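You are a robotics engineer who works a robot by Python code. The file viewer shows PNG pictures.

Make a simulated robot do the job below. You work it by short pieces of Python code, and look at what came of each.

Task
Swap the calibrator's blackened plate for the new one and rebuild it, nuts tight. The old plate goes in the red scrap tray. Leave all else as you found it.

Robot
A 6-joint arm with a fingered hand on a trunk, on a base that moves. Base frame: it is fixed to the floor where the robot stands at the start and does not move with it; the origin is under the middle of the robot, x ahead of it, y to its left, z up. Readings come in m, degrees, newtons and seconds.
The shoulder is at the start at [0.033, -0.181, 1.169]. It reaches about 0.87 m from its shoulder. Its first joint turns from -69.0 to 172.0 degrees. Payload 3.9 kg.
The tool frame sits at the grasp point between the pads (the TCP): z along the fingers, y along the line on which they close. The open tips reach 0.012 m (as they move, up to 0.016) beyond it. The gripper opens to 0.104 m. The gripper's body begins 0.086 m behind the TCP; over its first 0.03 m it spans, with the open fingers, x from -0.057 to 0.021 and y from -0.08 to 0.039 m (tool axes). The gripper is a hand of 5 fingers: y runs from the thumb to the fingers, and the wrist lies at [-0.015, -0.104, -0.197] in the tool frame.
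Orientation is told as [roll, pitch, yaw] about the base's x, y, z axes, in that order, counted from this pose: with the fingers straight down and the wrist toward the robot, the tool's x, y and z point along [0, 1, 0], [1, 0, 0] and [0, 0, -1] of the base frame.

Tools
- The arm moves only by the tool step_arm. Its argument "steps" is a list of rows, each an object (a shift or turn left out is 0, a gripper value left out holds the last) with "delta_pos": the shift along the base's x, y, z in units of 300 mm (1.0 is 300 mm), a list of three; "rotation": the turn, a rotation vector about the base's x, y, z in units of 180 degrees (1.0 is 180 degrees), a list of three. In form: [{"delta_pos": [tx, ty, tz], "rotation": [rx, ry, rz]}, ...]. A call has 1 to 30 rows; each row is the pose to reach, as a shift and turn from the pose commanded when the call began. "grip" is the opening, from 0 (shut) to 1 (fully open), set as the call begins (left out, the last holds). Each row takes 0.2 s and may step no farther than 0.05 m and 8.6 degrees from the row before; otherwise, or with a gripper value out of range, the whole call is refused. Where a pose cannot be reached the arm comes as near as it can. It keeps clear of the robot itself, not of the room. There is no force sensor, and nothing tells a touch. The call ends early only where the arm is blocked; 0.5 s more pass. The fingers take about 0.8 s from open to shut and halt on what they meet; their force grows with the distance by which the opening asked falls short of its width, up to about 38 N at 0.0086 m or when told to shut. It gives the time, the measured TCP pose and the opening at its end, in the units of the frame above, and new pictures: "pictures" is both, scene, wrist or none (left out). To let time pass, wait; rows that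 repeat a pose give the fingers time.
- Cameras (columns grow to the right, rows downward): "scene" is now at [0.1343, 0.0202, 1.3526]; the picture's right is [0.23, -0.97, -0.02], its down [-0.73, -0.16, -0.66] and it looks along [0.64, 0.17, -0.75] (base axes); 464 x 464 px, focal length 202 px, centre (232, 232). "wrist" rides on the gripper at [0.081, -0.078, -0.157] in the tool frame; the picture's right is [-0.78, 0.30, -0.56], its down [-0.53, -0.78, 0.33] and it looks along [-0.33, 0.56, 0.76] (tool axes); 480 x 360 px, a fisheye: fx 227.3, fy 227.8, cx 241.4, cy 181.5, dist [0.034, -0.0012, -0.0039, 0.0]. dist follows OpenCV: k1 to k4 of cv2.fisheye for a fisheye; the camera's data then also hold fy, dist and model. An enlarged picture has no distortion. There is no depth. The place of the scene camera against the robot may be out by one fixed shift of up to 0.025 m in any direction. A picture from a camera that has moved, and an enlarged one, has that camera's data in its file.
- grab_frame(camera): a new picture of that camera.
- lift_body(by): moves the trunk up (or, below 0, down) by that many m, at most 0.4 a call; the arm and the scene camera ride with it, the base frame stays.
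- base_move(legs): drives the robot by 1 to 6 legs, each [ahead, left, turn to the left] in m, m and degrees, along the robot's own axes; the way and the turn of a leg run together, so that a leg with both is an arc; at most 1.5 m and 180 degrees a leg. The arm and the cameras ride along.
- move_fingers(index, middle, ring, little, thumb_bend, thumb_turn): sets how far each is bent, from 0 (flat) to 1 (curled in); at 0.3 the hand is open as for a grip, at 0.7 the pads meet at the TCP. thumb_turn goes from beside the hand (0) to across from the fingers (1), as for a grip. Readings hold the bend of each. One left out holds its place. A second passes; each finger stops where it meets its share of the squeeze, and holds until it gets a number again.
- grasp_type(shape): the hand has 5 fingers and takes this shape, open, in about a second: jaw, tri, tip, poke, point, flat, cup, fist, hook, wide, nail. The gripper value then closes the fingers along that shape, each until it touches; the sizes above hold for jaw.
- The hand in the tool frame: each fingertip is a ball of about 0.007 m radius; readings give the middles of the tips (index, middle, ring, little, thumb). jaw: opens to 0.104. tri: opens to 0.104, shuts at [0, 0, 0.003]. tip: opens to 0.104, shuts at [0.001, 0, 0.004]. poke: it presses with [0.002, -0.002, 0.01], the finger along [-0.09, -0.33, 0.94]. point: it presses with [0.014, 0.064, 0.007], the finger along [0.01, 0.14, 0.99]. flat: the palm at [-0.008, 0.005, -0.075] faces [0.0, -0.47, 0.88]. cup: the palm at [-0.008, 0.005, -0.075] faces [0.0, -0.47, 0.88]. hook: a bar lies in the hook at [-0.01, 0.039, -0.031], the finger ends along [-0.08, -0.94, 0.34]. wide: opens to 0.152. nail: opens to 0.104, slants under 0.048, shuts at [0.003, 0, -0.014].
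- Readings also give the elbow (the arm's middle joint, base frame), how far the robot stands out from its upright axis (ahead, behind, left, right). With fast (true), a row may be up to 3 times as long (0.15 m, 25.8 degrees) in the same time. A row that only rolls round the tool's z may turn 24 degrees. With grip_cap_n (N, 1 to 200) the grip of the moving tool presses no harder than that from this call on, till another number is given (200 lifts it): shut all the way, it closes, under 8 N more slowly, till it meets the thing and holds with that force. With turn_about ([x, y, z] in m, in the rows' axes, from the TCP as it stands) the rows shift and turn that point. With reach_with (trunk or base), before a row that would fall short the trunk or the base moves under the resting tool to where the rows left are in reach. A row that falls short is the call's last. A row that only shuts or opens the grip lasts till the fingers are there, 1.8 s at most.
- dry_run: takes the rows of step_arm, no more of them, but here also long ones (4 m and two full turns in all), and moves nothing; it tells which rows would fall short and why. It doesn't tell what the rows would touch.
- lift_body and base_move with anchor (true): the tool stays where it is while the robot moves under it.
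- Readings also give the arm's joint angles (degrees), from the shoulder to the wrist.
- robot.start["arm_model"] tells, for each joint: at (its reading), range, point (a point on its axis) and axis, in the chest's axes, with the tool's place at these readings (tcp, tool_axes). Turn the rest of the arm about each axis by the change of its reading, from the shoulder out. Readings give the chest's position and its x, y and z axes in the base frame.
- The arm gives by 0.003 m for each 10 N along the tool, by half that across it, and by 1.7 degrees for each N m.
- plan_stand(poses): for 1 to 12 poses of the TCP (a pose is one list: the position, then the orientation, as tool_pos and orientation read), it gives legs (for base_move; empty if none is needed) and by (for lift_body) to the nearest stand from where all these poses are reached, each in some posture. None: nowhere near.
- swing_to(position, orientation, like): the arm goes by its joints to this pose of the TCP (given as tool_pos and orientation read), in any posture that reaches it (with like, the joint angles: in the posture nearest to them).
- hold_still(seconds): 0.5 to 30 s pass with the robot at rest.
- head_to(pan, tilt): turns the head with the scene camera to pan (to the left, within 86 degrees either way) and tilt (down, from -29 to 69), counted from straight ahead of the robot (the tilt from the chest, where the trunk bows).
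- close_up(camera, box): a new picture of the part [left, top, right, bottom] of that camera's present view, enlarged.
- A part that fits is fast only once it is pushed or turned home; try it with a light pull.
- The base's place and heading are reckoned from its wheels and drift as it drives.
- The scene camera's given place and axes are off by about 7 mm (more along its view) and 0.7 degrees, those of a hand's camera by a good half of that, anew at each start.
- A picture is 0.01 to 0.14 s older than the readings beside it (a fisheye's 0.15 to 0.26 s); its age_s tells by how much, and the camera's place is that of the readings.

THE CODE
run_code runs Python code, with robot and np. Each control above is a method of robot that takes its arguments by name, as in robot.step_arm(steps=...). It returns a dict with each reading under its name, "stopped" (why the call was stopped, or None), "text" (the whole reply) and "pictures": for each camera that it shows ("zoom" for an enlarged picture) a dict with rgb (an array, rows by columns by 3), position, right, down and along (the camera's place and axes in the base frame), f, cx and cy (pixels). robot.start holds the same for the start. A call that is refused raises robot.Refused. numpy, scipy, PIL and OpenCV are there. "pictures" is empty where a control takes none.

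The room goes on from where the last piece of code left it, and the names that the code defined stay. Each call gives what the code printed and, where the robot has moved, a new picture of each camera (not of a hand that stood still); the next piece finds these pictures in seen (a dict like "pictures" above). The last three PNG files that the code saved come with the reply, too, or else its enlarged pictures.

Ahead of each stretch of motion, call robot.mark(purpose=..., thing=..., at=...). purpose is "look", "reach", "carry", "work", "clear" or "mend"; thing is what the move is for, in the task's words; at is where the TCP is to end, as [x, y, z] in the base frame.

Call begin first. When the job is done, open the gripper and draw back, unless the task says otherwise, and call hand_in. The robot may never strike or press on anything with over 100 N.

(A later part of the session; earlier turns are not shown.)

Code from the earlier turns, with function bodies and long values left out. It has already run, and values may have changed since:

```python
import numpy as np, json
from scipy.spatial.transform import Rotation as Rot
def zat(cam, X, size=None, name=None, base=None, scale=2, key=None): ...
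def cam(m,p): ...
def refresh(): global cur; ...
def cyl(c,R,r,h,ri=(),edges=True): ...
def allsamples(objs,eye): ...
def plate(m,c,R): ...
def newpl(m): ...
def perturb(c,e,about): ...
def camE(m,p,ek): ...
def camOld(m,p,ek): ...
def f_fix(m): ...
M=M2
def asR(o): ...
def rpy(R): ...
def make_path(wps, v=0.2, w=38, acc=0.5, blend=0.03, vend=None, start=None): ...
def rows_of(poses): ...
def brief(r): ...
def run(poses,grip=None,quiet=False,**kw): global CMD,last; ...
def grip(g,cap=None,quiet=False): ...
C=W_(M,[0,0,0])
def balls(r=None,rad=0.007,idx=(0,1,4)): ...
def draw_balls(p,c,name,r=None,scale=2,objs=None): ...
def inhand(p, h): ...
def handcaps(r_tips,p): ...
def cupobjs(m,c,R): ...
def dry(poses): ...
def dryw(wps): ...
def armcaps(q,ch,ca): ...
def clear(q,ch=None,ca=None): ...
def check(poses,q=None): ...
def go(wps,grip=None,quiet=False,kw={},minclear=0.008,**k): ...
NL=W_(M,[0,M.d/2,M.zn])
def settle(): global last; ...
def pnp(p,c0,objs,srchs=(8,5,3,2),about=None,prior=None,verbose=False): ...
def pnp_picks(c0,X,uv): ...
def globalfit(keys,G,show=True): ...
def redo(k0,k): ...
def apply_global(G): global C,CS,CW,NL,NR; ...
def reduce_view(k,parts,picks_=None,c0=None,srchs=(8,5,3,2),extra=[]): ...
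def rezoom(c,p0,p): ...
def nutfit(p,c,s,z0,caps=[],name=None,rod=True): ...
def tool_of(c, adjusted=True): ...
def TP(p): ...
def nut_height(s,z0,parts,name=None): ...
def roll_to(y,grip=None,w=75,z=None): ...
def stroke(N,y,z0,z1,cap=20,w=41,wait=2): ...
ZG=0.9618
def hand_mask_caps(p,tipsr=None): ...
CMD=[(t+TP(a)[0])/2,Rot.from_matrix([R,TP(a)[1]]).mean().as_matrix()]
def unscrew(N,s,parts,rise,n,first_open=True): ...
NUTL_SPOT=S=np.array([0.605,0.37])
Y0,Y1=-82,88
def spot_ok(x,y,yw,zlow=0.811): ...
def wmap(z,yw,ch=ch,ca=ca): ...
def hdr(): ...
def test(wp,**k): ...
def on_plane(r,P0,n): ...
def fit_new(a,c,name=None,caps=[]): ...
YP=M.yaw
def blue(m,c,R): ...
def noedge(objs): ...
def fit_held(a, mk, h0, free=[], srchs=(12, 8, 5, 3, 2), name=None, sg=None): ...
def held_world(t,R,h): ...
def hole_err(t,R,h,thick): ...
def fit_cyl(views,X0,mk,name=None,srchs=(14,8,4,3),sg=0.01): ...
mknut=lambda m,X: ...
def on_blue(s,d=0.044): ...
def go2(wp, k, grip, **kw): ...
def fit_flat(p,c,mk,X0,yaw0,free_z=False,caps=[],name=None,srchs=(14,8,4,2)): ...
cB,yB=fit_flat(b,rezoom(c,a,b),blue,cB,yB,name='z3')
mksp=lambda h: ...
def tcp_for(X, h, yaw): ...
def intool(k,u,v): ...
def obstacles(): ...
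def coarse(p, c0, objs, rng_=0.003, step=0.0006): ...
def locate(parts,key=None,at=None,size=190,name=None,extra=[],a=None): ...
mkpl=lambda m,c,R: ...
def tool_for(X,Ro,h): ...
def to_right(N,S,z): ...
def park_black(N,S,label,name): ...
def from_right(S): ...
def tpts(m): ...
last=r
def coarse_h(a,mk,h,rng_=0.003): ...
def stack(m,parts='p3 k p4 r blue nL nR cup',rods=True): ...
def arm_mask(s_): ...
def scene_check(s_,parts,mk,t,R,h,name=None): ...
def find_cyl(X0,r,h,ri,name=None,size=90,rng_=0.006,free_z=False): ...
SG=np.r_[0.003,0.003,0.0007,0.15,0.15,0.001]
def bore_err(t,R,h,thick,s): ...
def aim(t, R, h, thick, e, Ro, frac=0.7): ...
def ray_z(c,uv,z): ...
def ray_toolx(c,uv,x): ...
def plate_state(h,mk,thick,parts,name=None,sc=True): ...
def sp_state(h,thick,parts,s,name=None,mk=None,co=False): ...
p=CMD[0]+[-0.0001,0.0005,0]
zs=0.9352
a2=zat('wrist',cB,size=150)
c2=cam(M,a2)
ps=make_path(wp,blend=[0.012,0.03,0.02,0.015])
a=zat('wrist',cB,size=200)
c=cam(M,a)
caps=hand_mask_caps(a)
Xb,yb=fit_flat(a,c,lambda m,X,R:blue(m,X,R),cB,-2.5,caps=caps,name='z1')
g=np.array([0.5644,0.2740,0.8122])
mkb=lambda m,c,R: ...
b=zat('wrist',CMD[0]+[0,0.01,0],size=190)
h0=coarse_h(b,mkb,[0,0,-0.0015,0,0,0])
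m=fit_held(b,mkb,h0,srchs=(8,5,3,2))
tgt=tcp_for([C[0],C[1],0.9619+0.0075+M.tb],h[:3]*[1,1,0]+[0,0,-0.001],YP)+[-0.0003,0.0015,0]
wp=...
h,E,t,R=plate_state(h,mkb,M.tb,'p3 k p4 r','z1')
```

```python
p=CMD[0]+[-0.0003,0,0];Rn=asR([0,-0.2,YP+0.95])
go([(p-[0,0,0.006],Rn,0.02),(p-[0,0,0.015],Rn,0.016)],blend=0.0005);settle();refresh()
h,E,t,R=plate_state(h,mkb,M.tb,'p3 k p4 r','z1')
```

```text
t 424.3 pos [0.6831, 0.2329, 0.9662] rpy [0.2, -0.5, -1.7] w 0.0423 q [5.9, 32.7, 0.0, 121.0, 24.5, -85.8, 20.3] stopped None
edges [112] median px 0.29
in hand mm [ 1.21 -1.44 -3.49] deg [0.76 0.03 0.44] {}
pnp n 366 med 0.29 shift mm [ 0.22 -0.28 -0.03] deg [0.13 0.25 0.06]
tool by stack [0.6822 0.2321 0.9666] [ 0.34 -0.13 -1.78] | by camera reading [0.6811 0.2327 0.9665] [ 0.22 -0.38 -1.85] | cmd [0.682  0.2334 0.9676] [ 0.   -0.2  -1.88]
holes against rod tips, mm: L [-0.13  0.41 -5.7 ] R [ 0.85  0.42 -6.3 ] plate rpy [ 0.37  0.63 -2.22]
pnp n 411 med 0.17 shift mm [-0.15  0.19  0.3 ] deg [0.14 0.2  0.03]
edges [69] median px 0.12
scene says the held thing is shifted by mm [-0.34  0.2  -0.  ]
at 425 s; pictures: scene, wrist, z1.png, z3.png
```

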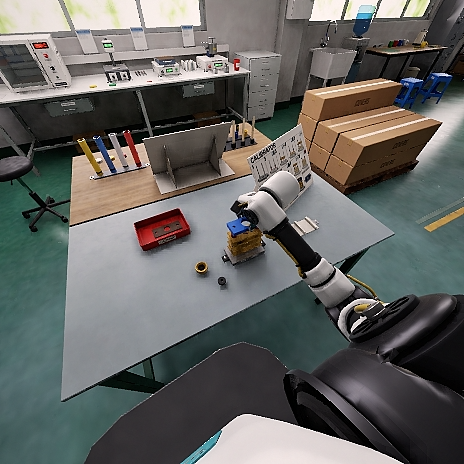

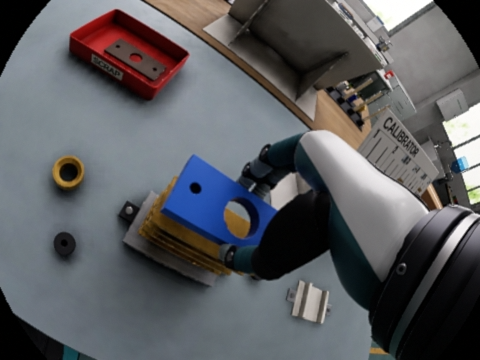

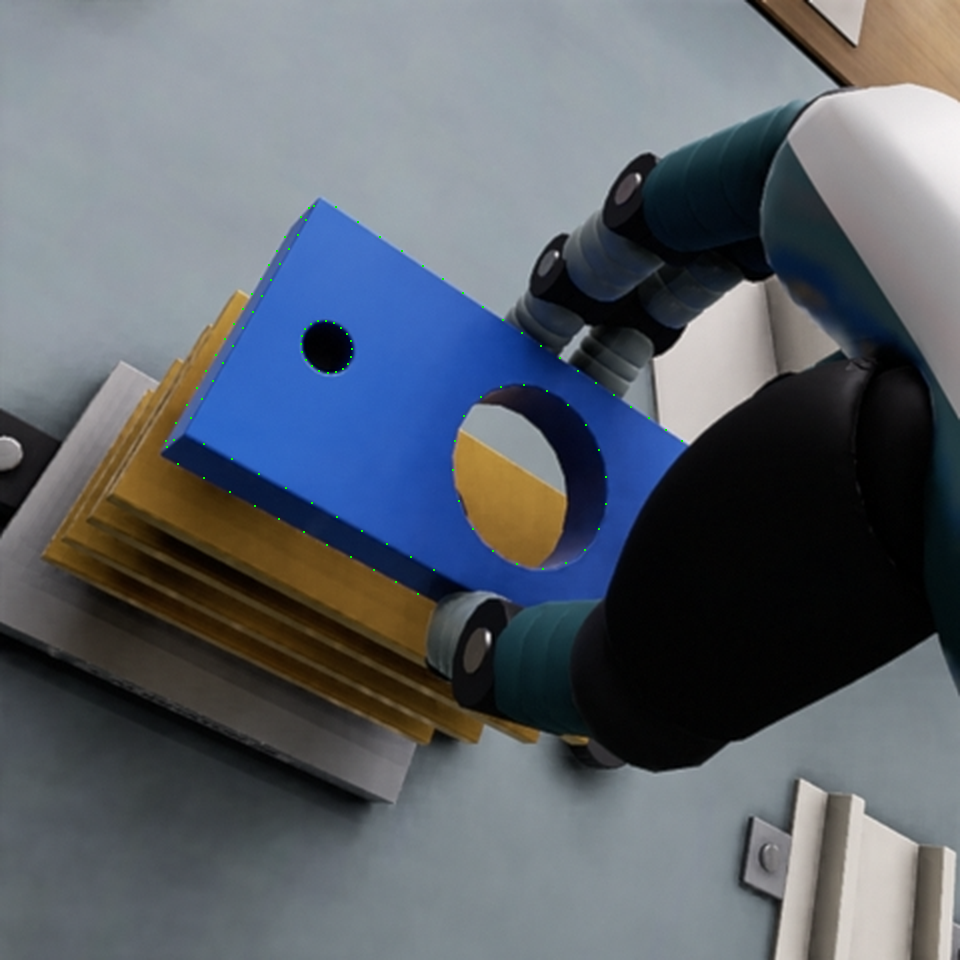

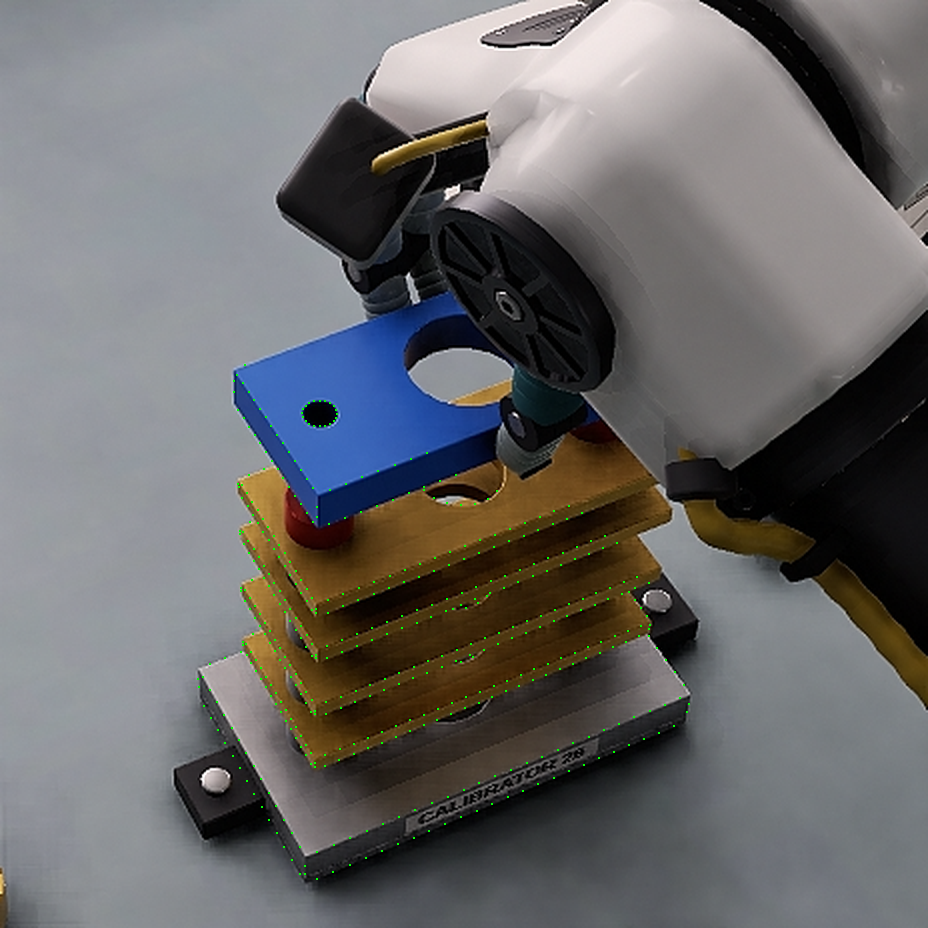

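```python
zs=CMD[0][2]-(M.zr+E[:,2].mean()-(M.zb-M.tb))+0.0001;print(zs)
p=CMD[0]+[0,-0.0002,0];Rn=asR([-0.1,-0.3,YP+0.7])
go([([p[0],p[1],zs+0.005],Rn,0.03),([p[0],p[1],zs],Rn,0.015)],blend=0.001)
assert abs(last['tool_pos'][2]-zs)<0.003
robot.mark(purpose='clear',thing='blue top',at=[p[0],p[1],0.987])
grip(0.68);STACK_H=M.zb
refresh();a,c,t,R=locate('p3 k p4 r blue',name='z2');z=zat('scene',C+[0,0,0.11],name='z1')
S=NUTL_SPOT;print(S)
wp=[([CMD[0][0],CMD[0][1],0.988],YP,0.12),([0.66,0.29,0.99],15),([0.615,0.355,0.975],45),([S[0],S[1],0.875],45,0.16),([S[0],S[1],0.842],45,0.06)]
ps=make_path(wp,blend=[0.012,0.03,0.02,0.015]);print(check(ps),dry(ps))
for p,R in ps: print(p,rpy(R).round(0))
```

```text
0.9458970690947395
t 426.1 pos [0.6821, 0.231, 0.9461] rpy [0.2, -0.3, -1.8] w 0.0423 q [4.4, 31.0, 0.0, 118.9, 22.8, -82.8, 18.9] stopped None
t 427.7 pos [0.6818, 0.2309, 0.9465] rpy [0.1, -0.3, -1.7] w 0.0712 q [4.4, 31.1, 0.0, 119.0, 22.9, -82.8, 18.8] stopped None
   tips [[0.0088, 0.042, 0.0036], [-0.0086, 0.042, 0.0038], [-0.0244, -0.0071, -0.0573], [-0.0365, -0.008, -0.0637], [-0.0001, -0.0433, 0.0032]] bend [0.43, 0.43, 0.96, 0.97, 0.43, 0.99]
pnp n 415 med 0.31 shift mm [ 0.37 -0.27 -1.13] deg [ 0.16  0.32 -0.1 ]
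tool by stack [0.6821 0.2315 0.9453] [ 0.33 -0.12 -1.78] | by camera reading [0.682  0.2331 0.9463] [ 0.18 -0.44 -1.68] | cmd [0.682  0.2332 0.9459] [-0.1  -0.3  -2.13]
[0.605 0.37 ]
{'margin': 11.7, 'maxstep': 6.0, 'n': 16, 'q': [-5.0, 13.0, 0.0, 119.0, 35.0, -82.0, -32.0], 'stack': (0.03, 'palm'), 'table': (0.085, 'palm'), 'card': (0.14, 'palm'), 'rodL': (0.055, 'palm'), 'rodR': (0.043, 'palm')} every row is in reach
[0.682  0.2332 0.9567] [-0. -0. -2.]
[0.6819 0.2334 0.979 ] [-0. -0. -3.]
[0.6773 0.2454 0.9884] [0. 0. 1.]
[0.6684 0.268  0.9892] [0. 0. 8.]
[0.6582 0.2897 0.9883] [ 0.  0. 15.]
[0.6487 0.306  0.9861] [ 0.  0. 22.]
[0.6381 0.3216 0.9827] [ 0.  0. 30.]
[0.6274 0.3372 0.9791] [ 0.  0. 37.]
[0.6184 0.3501 0.9727] [ 0.  0. 44.]
[0.6124 0.3589 0.9488] [ 0.  0. 45.]
[0.6094 0.3634 0.9191] [ 0.  0. 45.]
[0.6065 0.3678 0.89  ] [ 0.  0. 45.]
[0.6053 0.3696 0.8729] [ 0.  0. 45.]
[0.605  0.37   0.8616] [ 0.  0. 45.]
[0.605  0.37   0.8503] [ 0.  0. 45.]
[0.605 0.37  0.842] [ 0.  0. 45.]
at 428 s; pictures: scene, wrist, z2.png, z1.png
```

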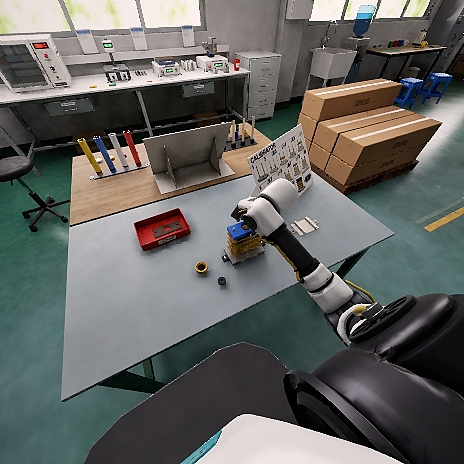

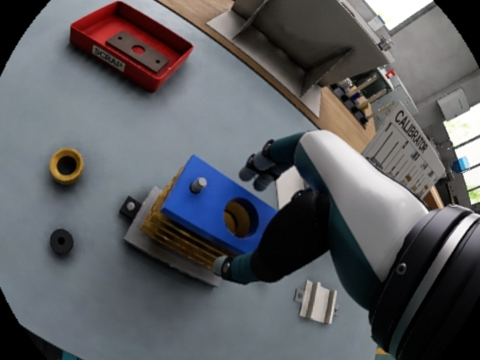

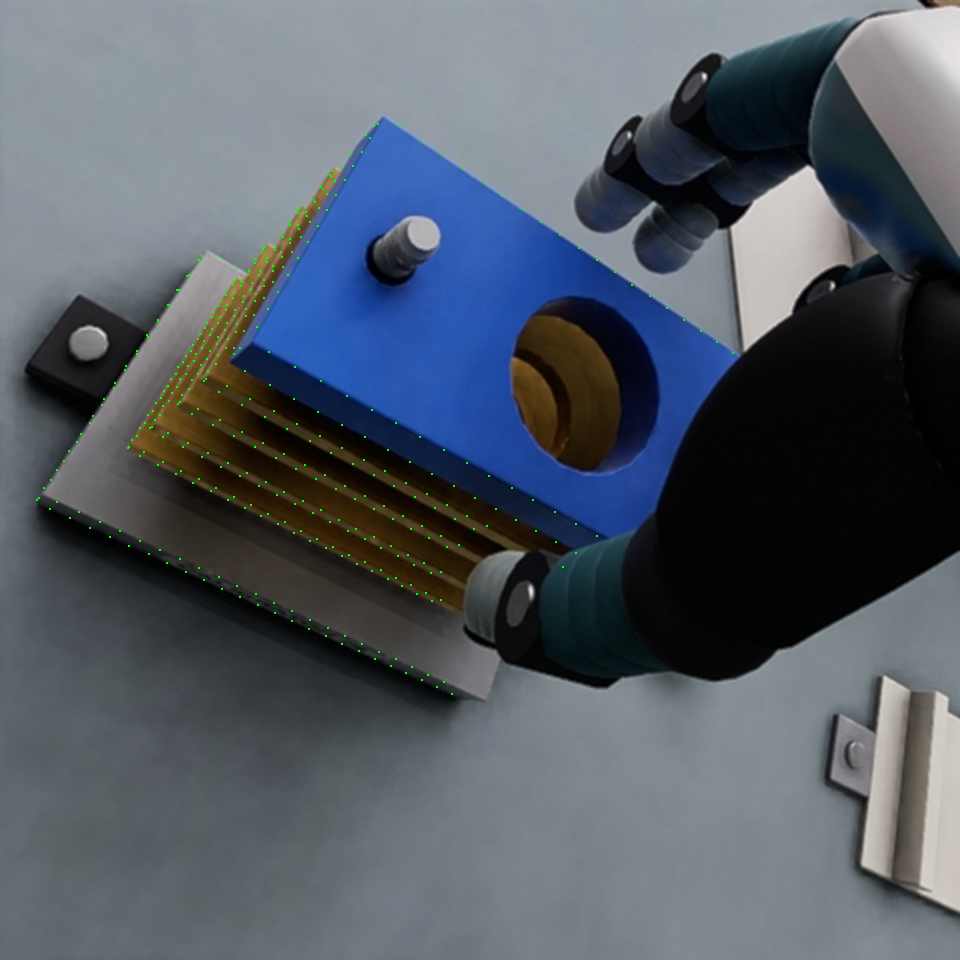

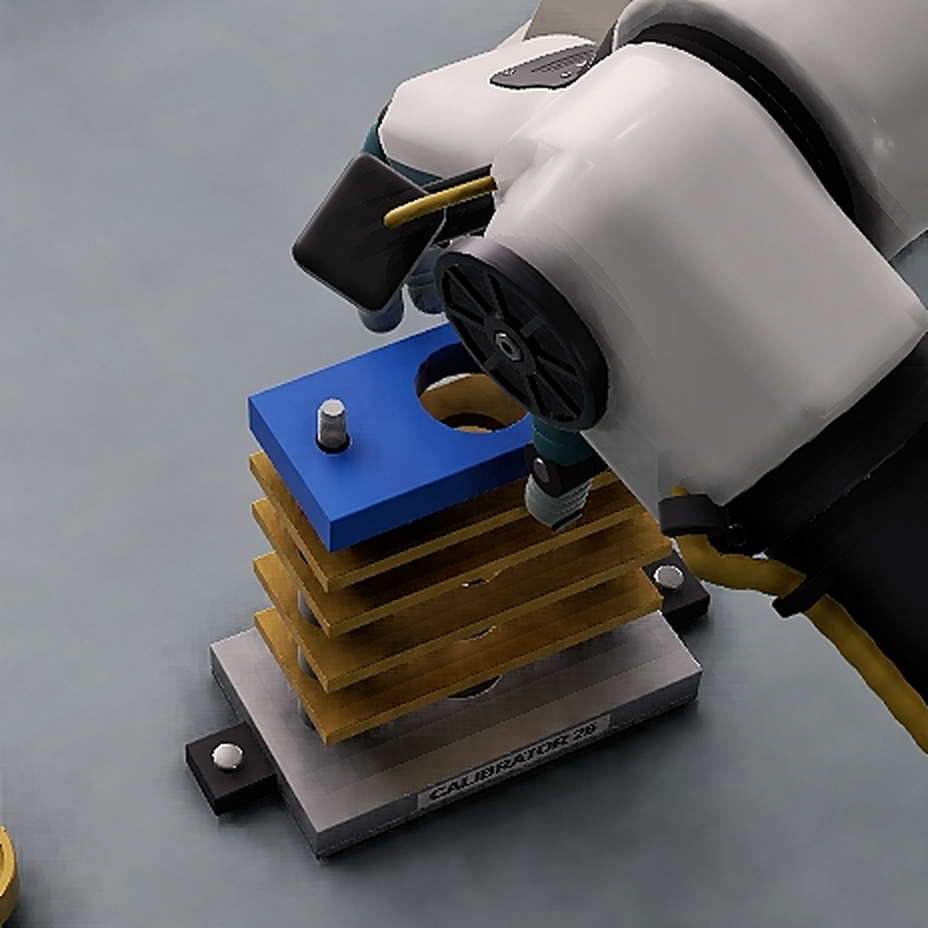

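```python
run(ps[:2],quiet=True)
robot.mark(purpose='reach',thing='left nut',at=[S[0],S[1],0.8138])
run(ps[2:],grip=0.42);settle();refresh()
X,Xc=find_cyl(np.r_[S,0.816],M.rn,M.hn,M.rni,'z1')
for yy in (86,80,70):
    print(yy,test([([Xc[0],Xc[1],0.8138],45,0.05),([Xc[0],Xc[1],0.88],45),([0.62,0.35,0.985],58),([NL[0]-0.008,NL[1]+0.01,0.992],yy),([NL[0],NL[1],0.9825],yy),([NL[0],NL[1],0.966],yy)]))
```

```text
t 431.8 pos [0.6051, 0.3696, 0.8435] rpy [0.3, 0.2, 45.1] w 0.0438 q [-4.9, 12.8, 0.0, 119.7, 34.3, -82.5, -31.9] stopped None
edges [73] median px 0.80
found [0.6054 0.3702 0.816 ] from the TCP reading [ 0.001  -0.0009 -0.0274] -> cmd [0.606  0.3691 0.8146]
86 ('every row is in reach', {'margin': 5.5, 'maxstep': 9.6, 'n': 13, 'q': [27.0, 33.0, 0.0, 96.0, 73.0, -109.0, -62.0], 'stack': (0.029, 'palm'), 'table': (0.067, 'palm'), 'card': (0.138, 'wrist'), 'rodL': (0.049, 'palm'), 'rodR': (0.083, 'palm')})
80 ('every row is in reach', {'margin': 9.7, 'maxstep': 10.2, 'n': 12, 'q': [25.0, 34.0, 0.0, 99.0, 73.0, -105.0, -56.0], 'stack': (0.029, 'palm'), 'table': (0.067, 'palm'), 'card': (0.148, 'wrist'), 'rodL': (0.049, 'palm'), 'rodR': (0.082, 'palm')})
70 ('every row is in reach', {'margin': 16.0, 'maxstep': 10.0, 'n': 11, 'q': [21.0, 36.0, 0.0, 104.0, 71.0, -98.0, -47.0], 'stack': (0.029, 'palm'), 'table': (0.067, 'palm'), 'card': (0.165, 'palm'), 'rodL': (0.049, 'palm'), 'rodR': (0.081, 'palm')})
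at 432 s; pictures: scene, wrist, z1.png
```

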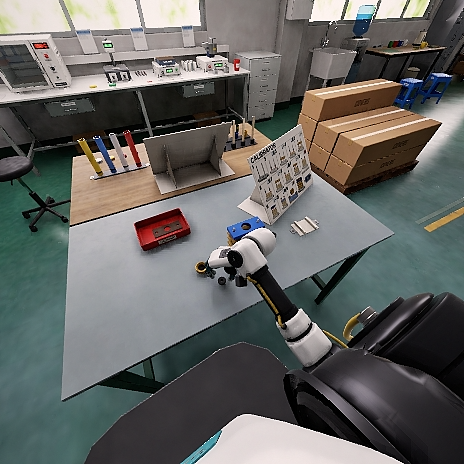

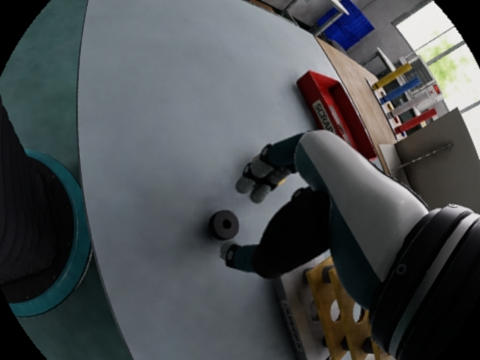

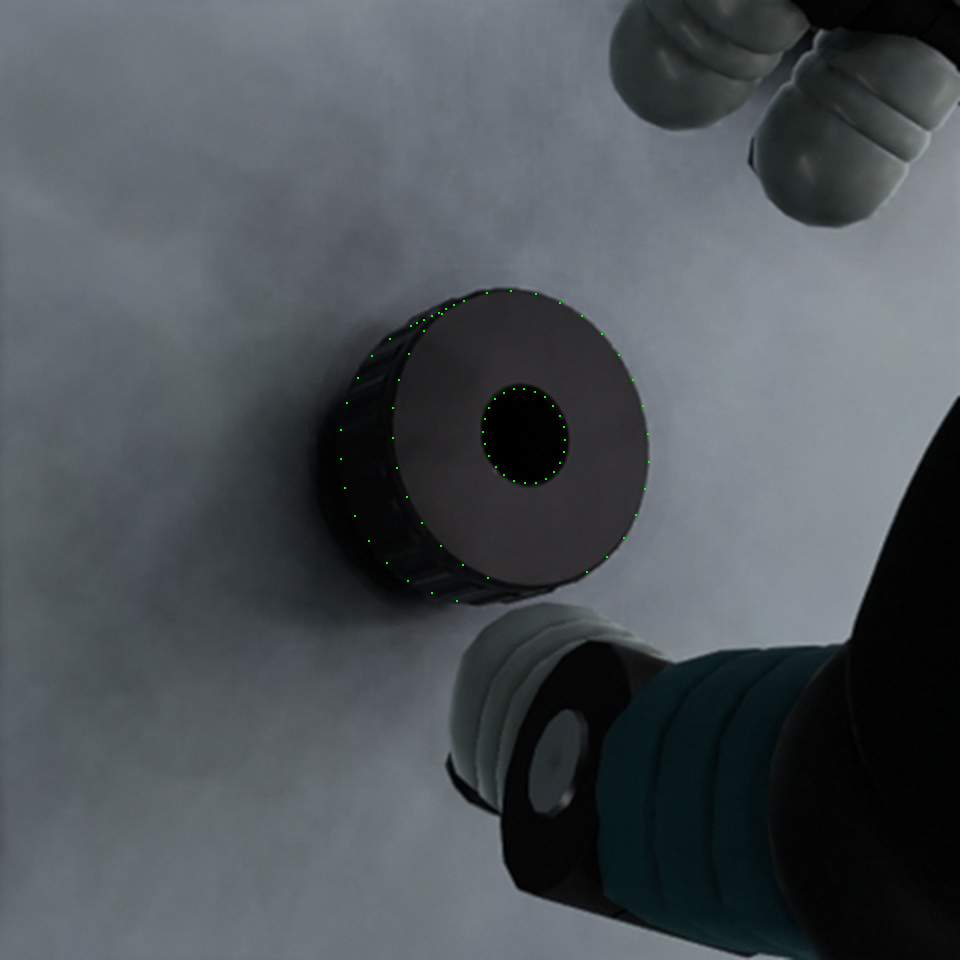

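```python
g=np.array([0.6060,0.3692,0.8132])
go([(g,45,0.05)])
grip(0,cap=12)
mkn=lambda m,c,R:[cyl(c,R,m.rn,m.hn,(m.rni,))]
refresh();b=zat('wrist',CMD[0],size=90)
h0=coarse_h(b,mkn,[0,-0.0005,-0.0017,0,0,0]);m=fit_held(b,mkn,h0,srchs=(8,5,3,2),name='z3',sg=SG);h=m.h.copy()
assert np.abs(h[:2]).max()<0.005 and last['gripper_width']>0.012
robot.mark(purpose='carry',thing='left nut',at=[NL[0],NL[1],0.967])
tgt=tcp_for([NL[0],NL[1],0.9619+0.007+0.016],h[:3]*[1,0.5,1],84);print(tgt)
wp=[([g[0],g[1],0.88],45,0.12),([0.62,0.35,0.988],60,0.17),([tgt[0]-0.010,tgt[1]+0.011,0.992],82,0.14),(tgt,84,0.06)]
print(test(wp,blend=[0.02,0.02,0.007]))
go(wp,blend=[0.02,0.02,0.007]);settle();refresh()
PB='p3 k p4 r blue'
h,e,Ro,t,R=sp_state(h,0.016,PB,1,'z1',mk=mkn,co=True)
```

```text
t 433.5 pos [0.6058, 0.37, 0.8138] rpy [0.3, 0.2, 45.1] w 0.0438 q [-5.5, 11.5, 0.0, 114.9, 33.7, -78.4, -35.4] stopped None
t 435.1 pos [0.6062, 0.3684, 0.8138] rpy [0.3, 0.2, 45.1] w 0.0217 q [-5.5, 11.7, 0.0, 114.9, 33.8, -78.3, -35.3] stopped None
   tips [[0.0093, 0.0163, 0.0041], [-0.0092, 0.0154, 0.0037], [-0.0254, -0.0066, -0.057], [-0.0362, -0.0081, -0.0637], [0.0008, -0.0205, 0.002]] bend [0.63, 0.64, 0.96, 0.97, 0.6, 1.0]
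edges [65] median px 0.34
in hand mm [ 0.42 -2.65 -2.93] deg [-0.78  1.09 -0.  ] {}
[0.6831 0.2805 0.982 ]
('every row is in reach', {'margin': 6.4, 'maxstep': 9.9, 'n': 12, 'q': [28.0, 34.0, 0.0, 99.0, 75.0, -109.0, -58.0], 'stack': (0.029, 'palm'), 'table': (0.067, 'palm'), 'card': (0.147, 'wrist'), 'rodL': (0.054, 'palm'), 'rodR': (0.098, 'palm')})
t 438.7 pos [0.6831, 0.2796, 0.9819] rpy [0.2, 0.2, 84.2] w 0.0183 q [27.6, 33.9, 0.0, 99.4, 74.8, -109.1, -57.1] stopped None
edges [68] median px 0.36
in hand mm [ 0.76 -1.26 -2.74] deg [0.13 2.29 0.  ] {}
pnp n 356 med 0.38 shift mm [ 0.37  0.04 -0.94] deg [ 0.01  0.06 -0.21]
tool by stack [0.6844 0.2789 0.9818] [ 0.27  0.11 84.01] | by camera reading [0.6839 0.2796 0.9828] [ 0.21  0.12 84.23] | cmd [0.6831 0.2805 0.982 ] [ 0.  0. 84.]
bore mouth against rod tip (base axes) mm [ 0.28 -1.41  6.63] axis lean deg (x,y) [ 2.57 -0.03]
pnp n 537 med 0.20 shift mm [ 0.42 -0.13 -0.26] deg [ 0.1   0.18 -0.03]
edges [62] median px 0.18
scene says the held thing is shifted by mm [0.1  0.15 0.  ]
at 439 s; pictures: scene, wrist, z3.png, z1.png, z2.png
```

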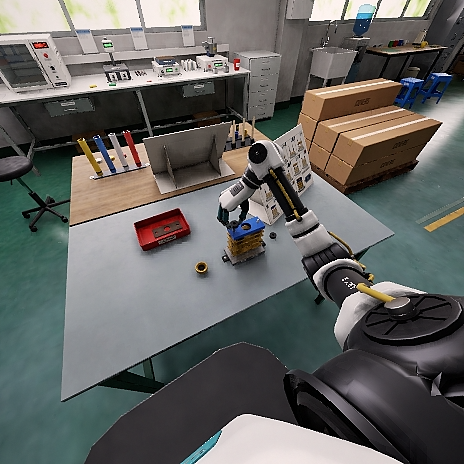

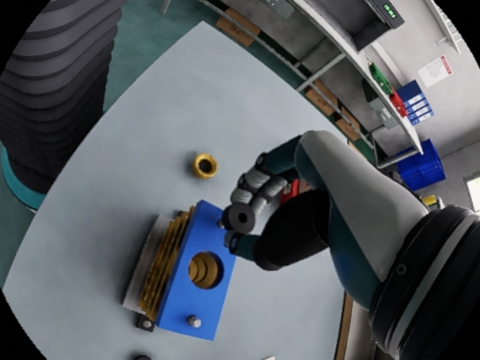

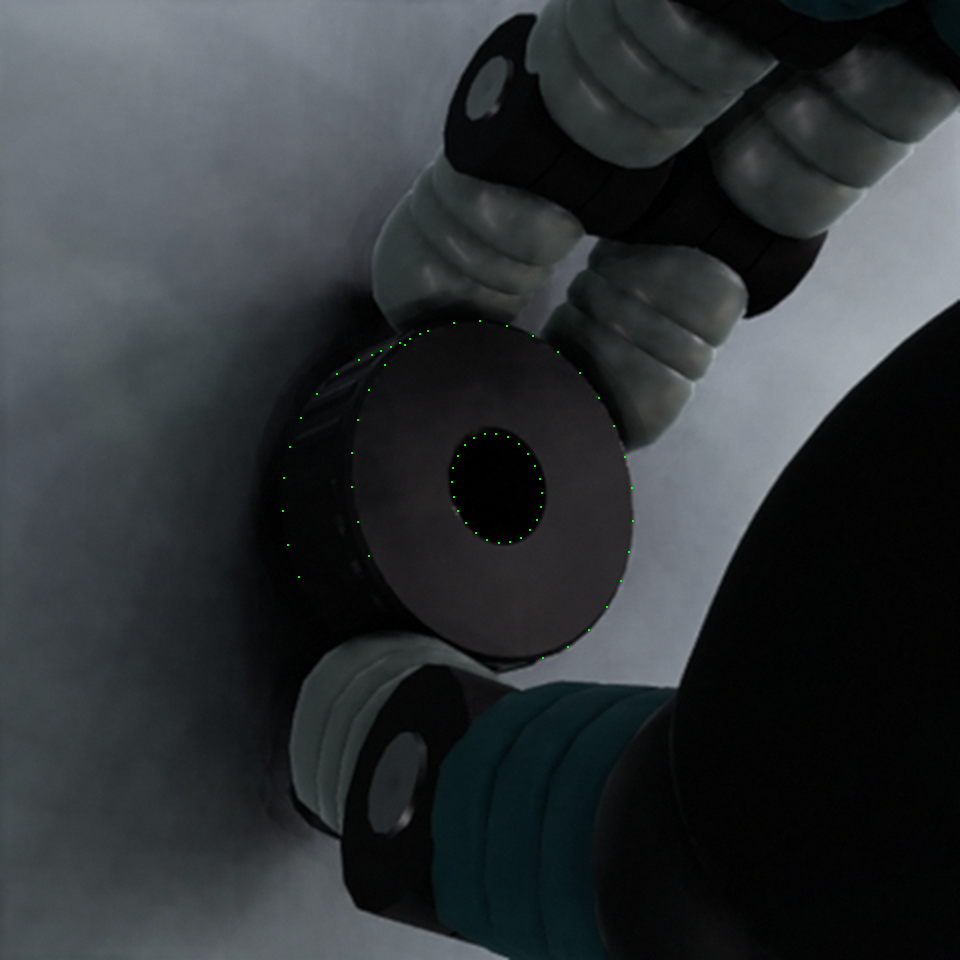

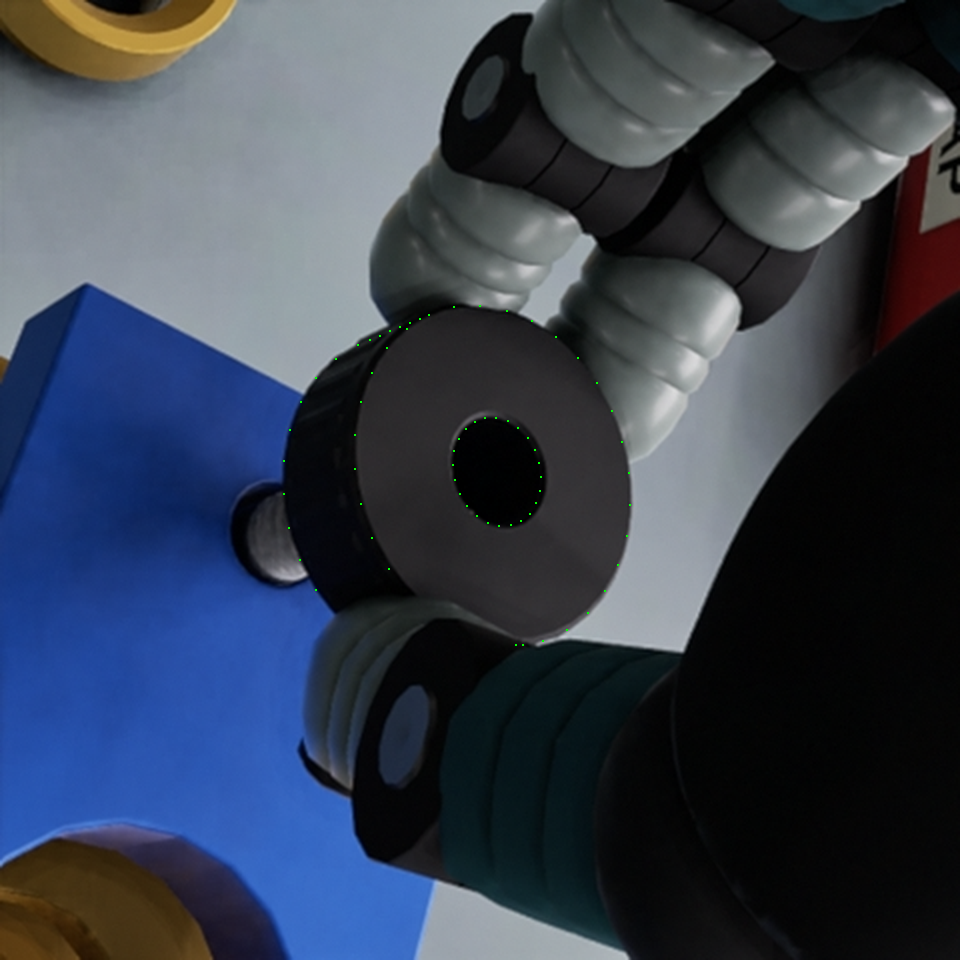

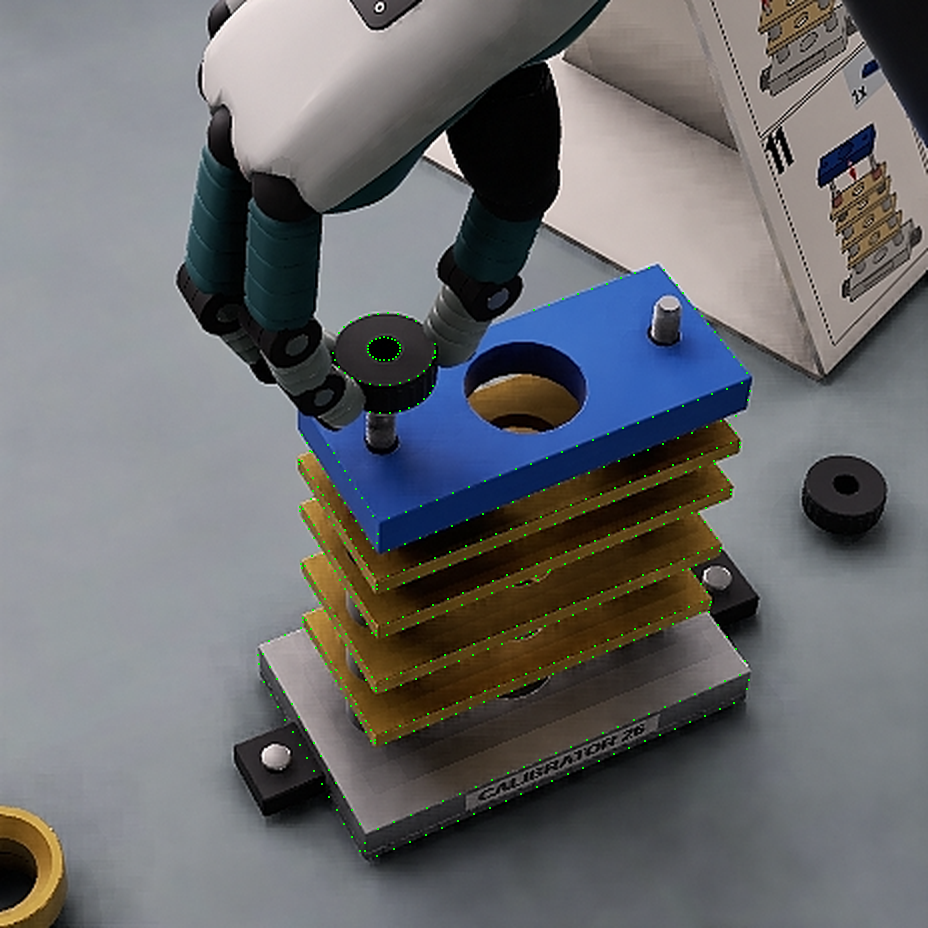

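```python
p1,R1=aim(t,R,h,0.016,e*[0.6,0.75,1],Ro,0.7);print(p1,rpy(R1))
zc=p1[2]-e[2]
go([([p1[0],p1[1],zc+0.003],R1,0.01),([p1[0],p1[1],zc-0.0045],R1,0.016)],blend=0.0005);settle();refresh()
h2,e2,Ro2,t,R=sp_state(h,0.016,PB,1,'z1',mk=mkn)
print('rise by scene',nut_height(1,0.0136+e2[2],PB))
```

```text
[0.6825 0.2815 0.982 ] [-1.7943 -0.1705 84.0027]
t 440.6 pos [0.6835, 0.28, 0.9716] rpy [-1.4, -0.2, 84.2] w 0.0187 q [25.5, 34.1, 0.0, 100.1, 74.2, -106.4, -58.8] stopped None
edges [66] median px 0.29
in hand mm [ 0.6  -1.63 -3.14] deg [0.23 2.38 0.  ] {}
pnp n 360 med 0.29 shift mm [0.08 0.15 0.2 ] deg [ 0.01  0.12 -0.09]
tool by stack [0.6839 0.2797 0.9701] [-1.24 -0.24 84.1 ] | by camera reading [0.683  0.2797 0.9697] [-1.37 -0.24 84.19] | cmd [0.6825 0.2815 0.9709] [-1.79 -0.17 84.  ]
bore mouth against rod tip (base axes) mm [ 0.22 -0.99 -4.77] axis lean deg (x,y) [ 1.13 -0.12]
pnp n 528 med 0.20 shift mm [ 0.23  0.03 -0.37] deg [ 0.06  0.18 -0.05]
edges [62] median px 0.23
scene says the held thing is shifted by mm [-0.13  0.33  0.  ]
rise by scene 0.009392215341729848
at 441 s; pictures: scene, wrist, z1.png, z2.png
```

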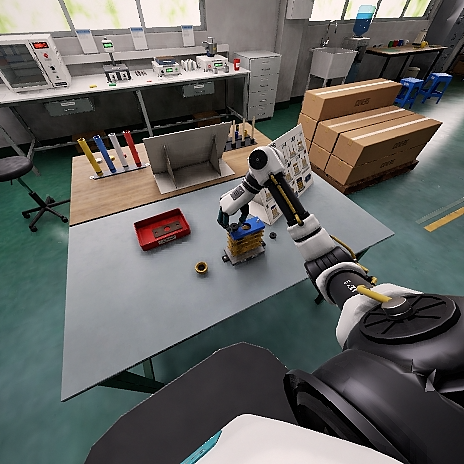

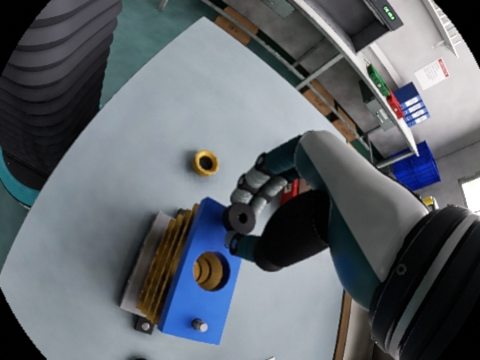

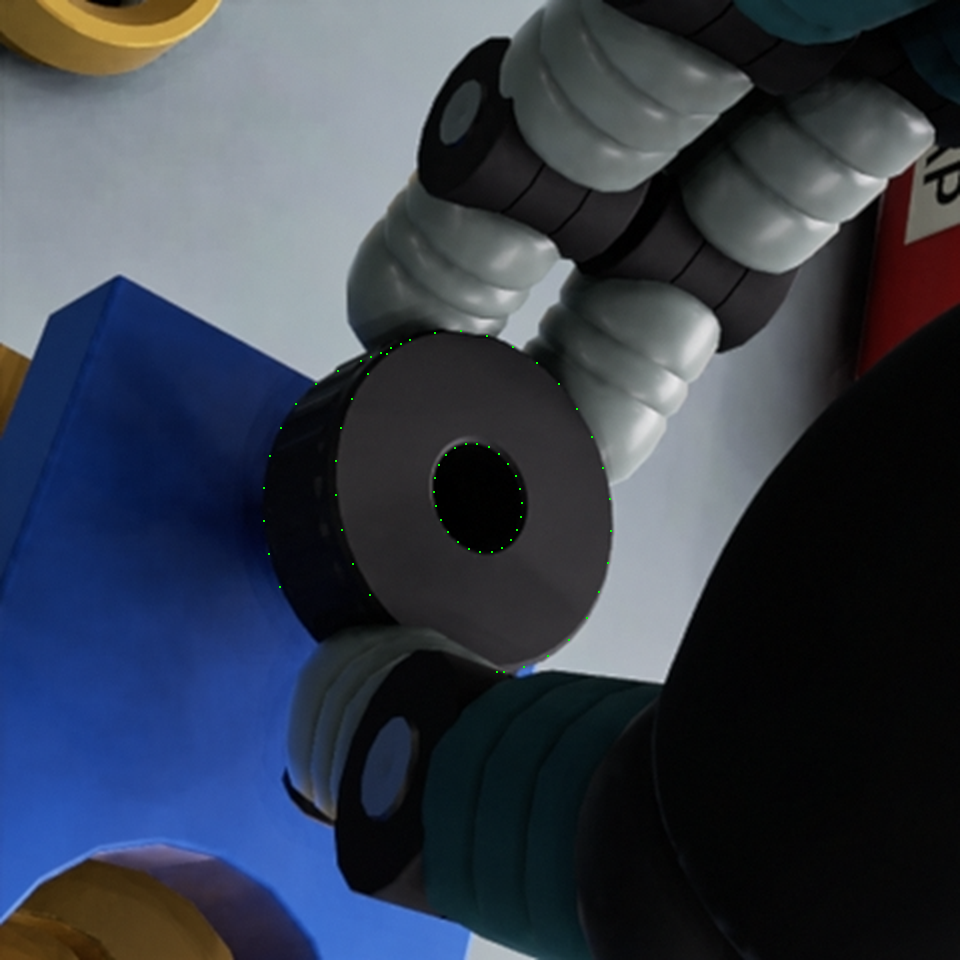

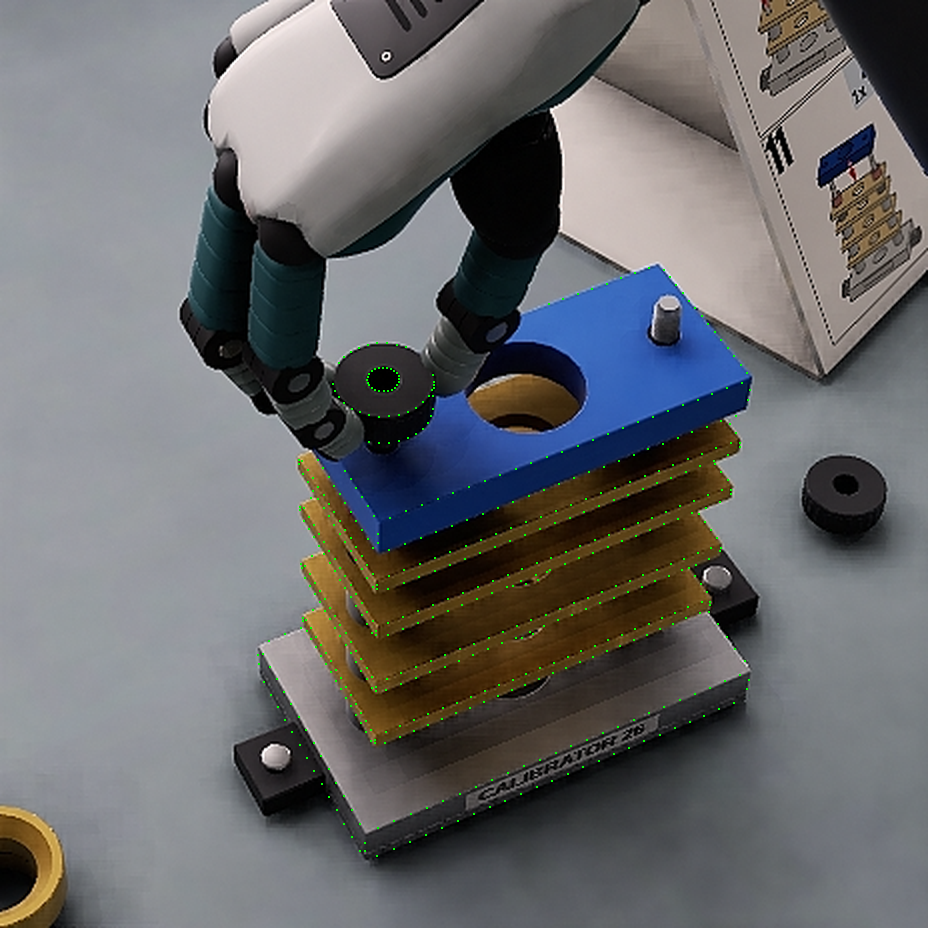

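```python
p=CMD[0]+[0,0.0004,-0.0055]
go([(p,None,0.014)]);settle();refresh()
h3,e3,Ro3,t,R=sp_state(h2,0.016,PB,1,'z1',mk=mkn)
print('rise by scene',nut_height(1,0.0136+e3[2],PB))
```

```text
t 442.1 pos [0.6831, 0.2813, 0.9674] rpy [-1.4, -0.2, 84.2] w 0.0189 q [25.1, 33.8, 0.0, 99.9, 73.7, -106.1, -59.3] stopped None
edges [65] median px 0.33
in hand mm [-0.02 -1.72 -2.89] deg [-0.28  2.58  0.  ] {}
pnp n 361 med 0.31 shift mm [ 0.3  -0.13 -0.88] deg [ 0.11  0.17 -0.21]
tool by stack [0.6837 0.2807 0.9661] [-1.26 -0.2  84.03] | by camera reading [0.6824 0.2788 0.9664] [-1.45 -0.11 84.24] | cmd [0.6825 0.2819 0.9654] [-1.79 -0.17 84.  ]
bore mouth against rod tip (base axes) mm [ 0.61  0.   -9.  ] axis lean deg (x,y) [ 1.26 -0.62]
pnp n 523 med 0.21 shift mm [ 0.22  0.   -0.47] deg [ 0.05  0.22 -0.03]
edges [58] median px 0.24
scene says the held thing is shifted by mm [-0.03 -0.04  0.  ]
rise by scene 0.00571756677369617
at 443 s; pictures: scene, wrist, z1.png, z2.png
```

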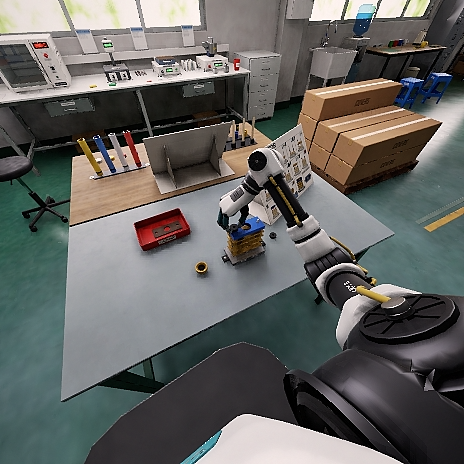

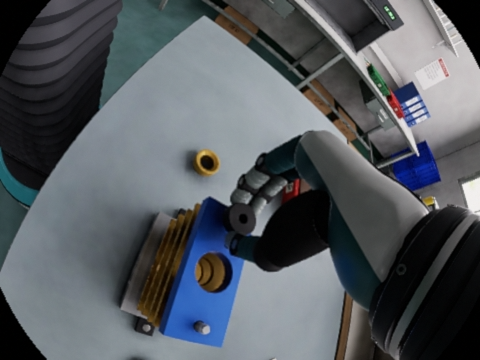

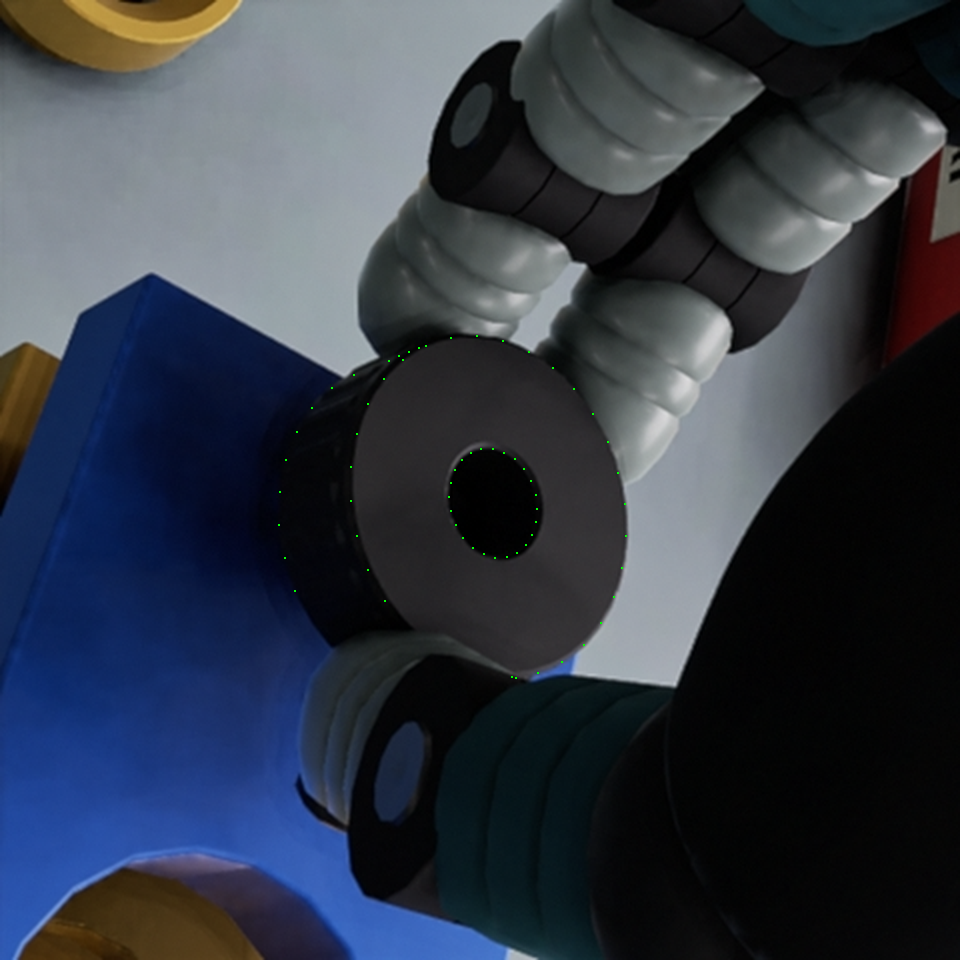

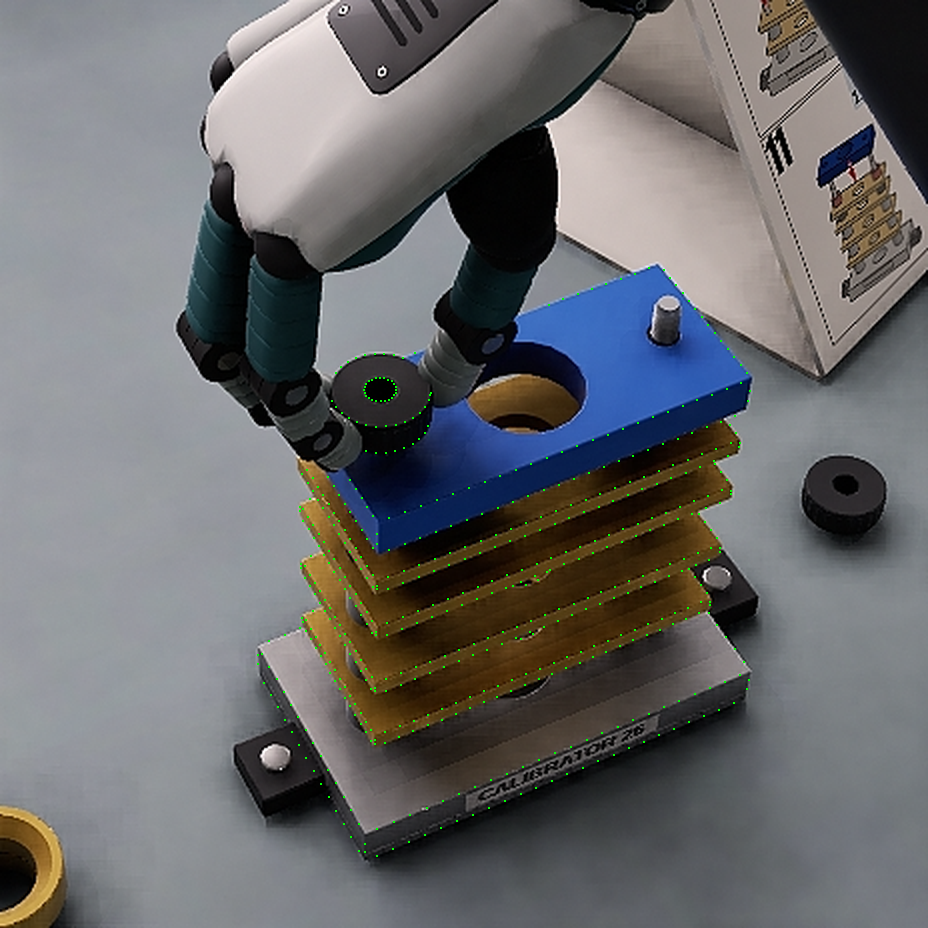

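```python
print(Y0,Y1,ZG)
Y0,Y1=-86,86
robot.mark(purpose='work',thing='left nut',at=[NL[0],NL[1],0.9618])
z0=CMD[0][2];off=np.array([0.0,0.0008,0])
wp=[]
for i,y in enumerate(np.linspace(84,-86,7)[1:]):
    f=(i+1)/6;Rr=asR(y)@Rot.from_rotvec((1-f)*Rot.from_matrix(asR(84).T@CMD[1]).as_rotvec()).as_matrix()
    pp=NL+off-Rr@np.array([0.0002,-0.0013,0]);pp[2]=z0-0.0006*f;wp.append((pp,Rr))
print(test(wp,w=41,blend=0))
go(wp,w=41,blend=0,kw={'grip_cap_n':16},minclear=0.004)
roll_to(Y1,grip=0.40);brief(last);refresh()
rise=nut_height(1,0.0046,PB,'z2');print('rise',rise)
```

```text
-82 88 0.9618
('every row is in reach', {'margin': 3.0, 'maxstep': 8.6, 'n': 23, 'q': [25.0, -5.0, 0.0, 94.0, -46.0, -112.0, 71.0], 'stack': (0.06, 'palm'), 'table': (0.159, 'upper'), 'card': (0.151, 'wrist'), 'rodL': (0.048, 'palm'), 'rodR': (0.071, 'palm')})
t 447.6 pos [0.6824, 0.2778, 0.9655] rpy [0.2, -0.1, -85.8] w 0.0186 q [25.4, -5.6, 0.0, 94.8, -46.6, -112.1, 70.1] stopped None
t 450.6 pos [0.6824, 0.2778, 0.9657] rpy [0.1, -0.4, 86.2] w 0.0427 q [26.7, 33.2, 0.0, 97.5, 74.3, -108.6, -61.0] stopped None
rise 0.005179863619173081
at 451 s; pictures: scene, wrist, z2.png
```

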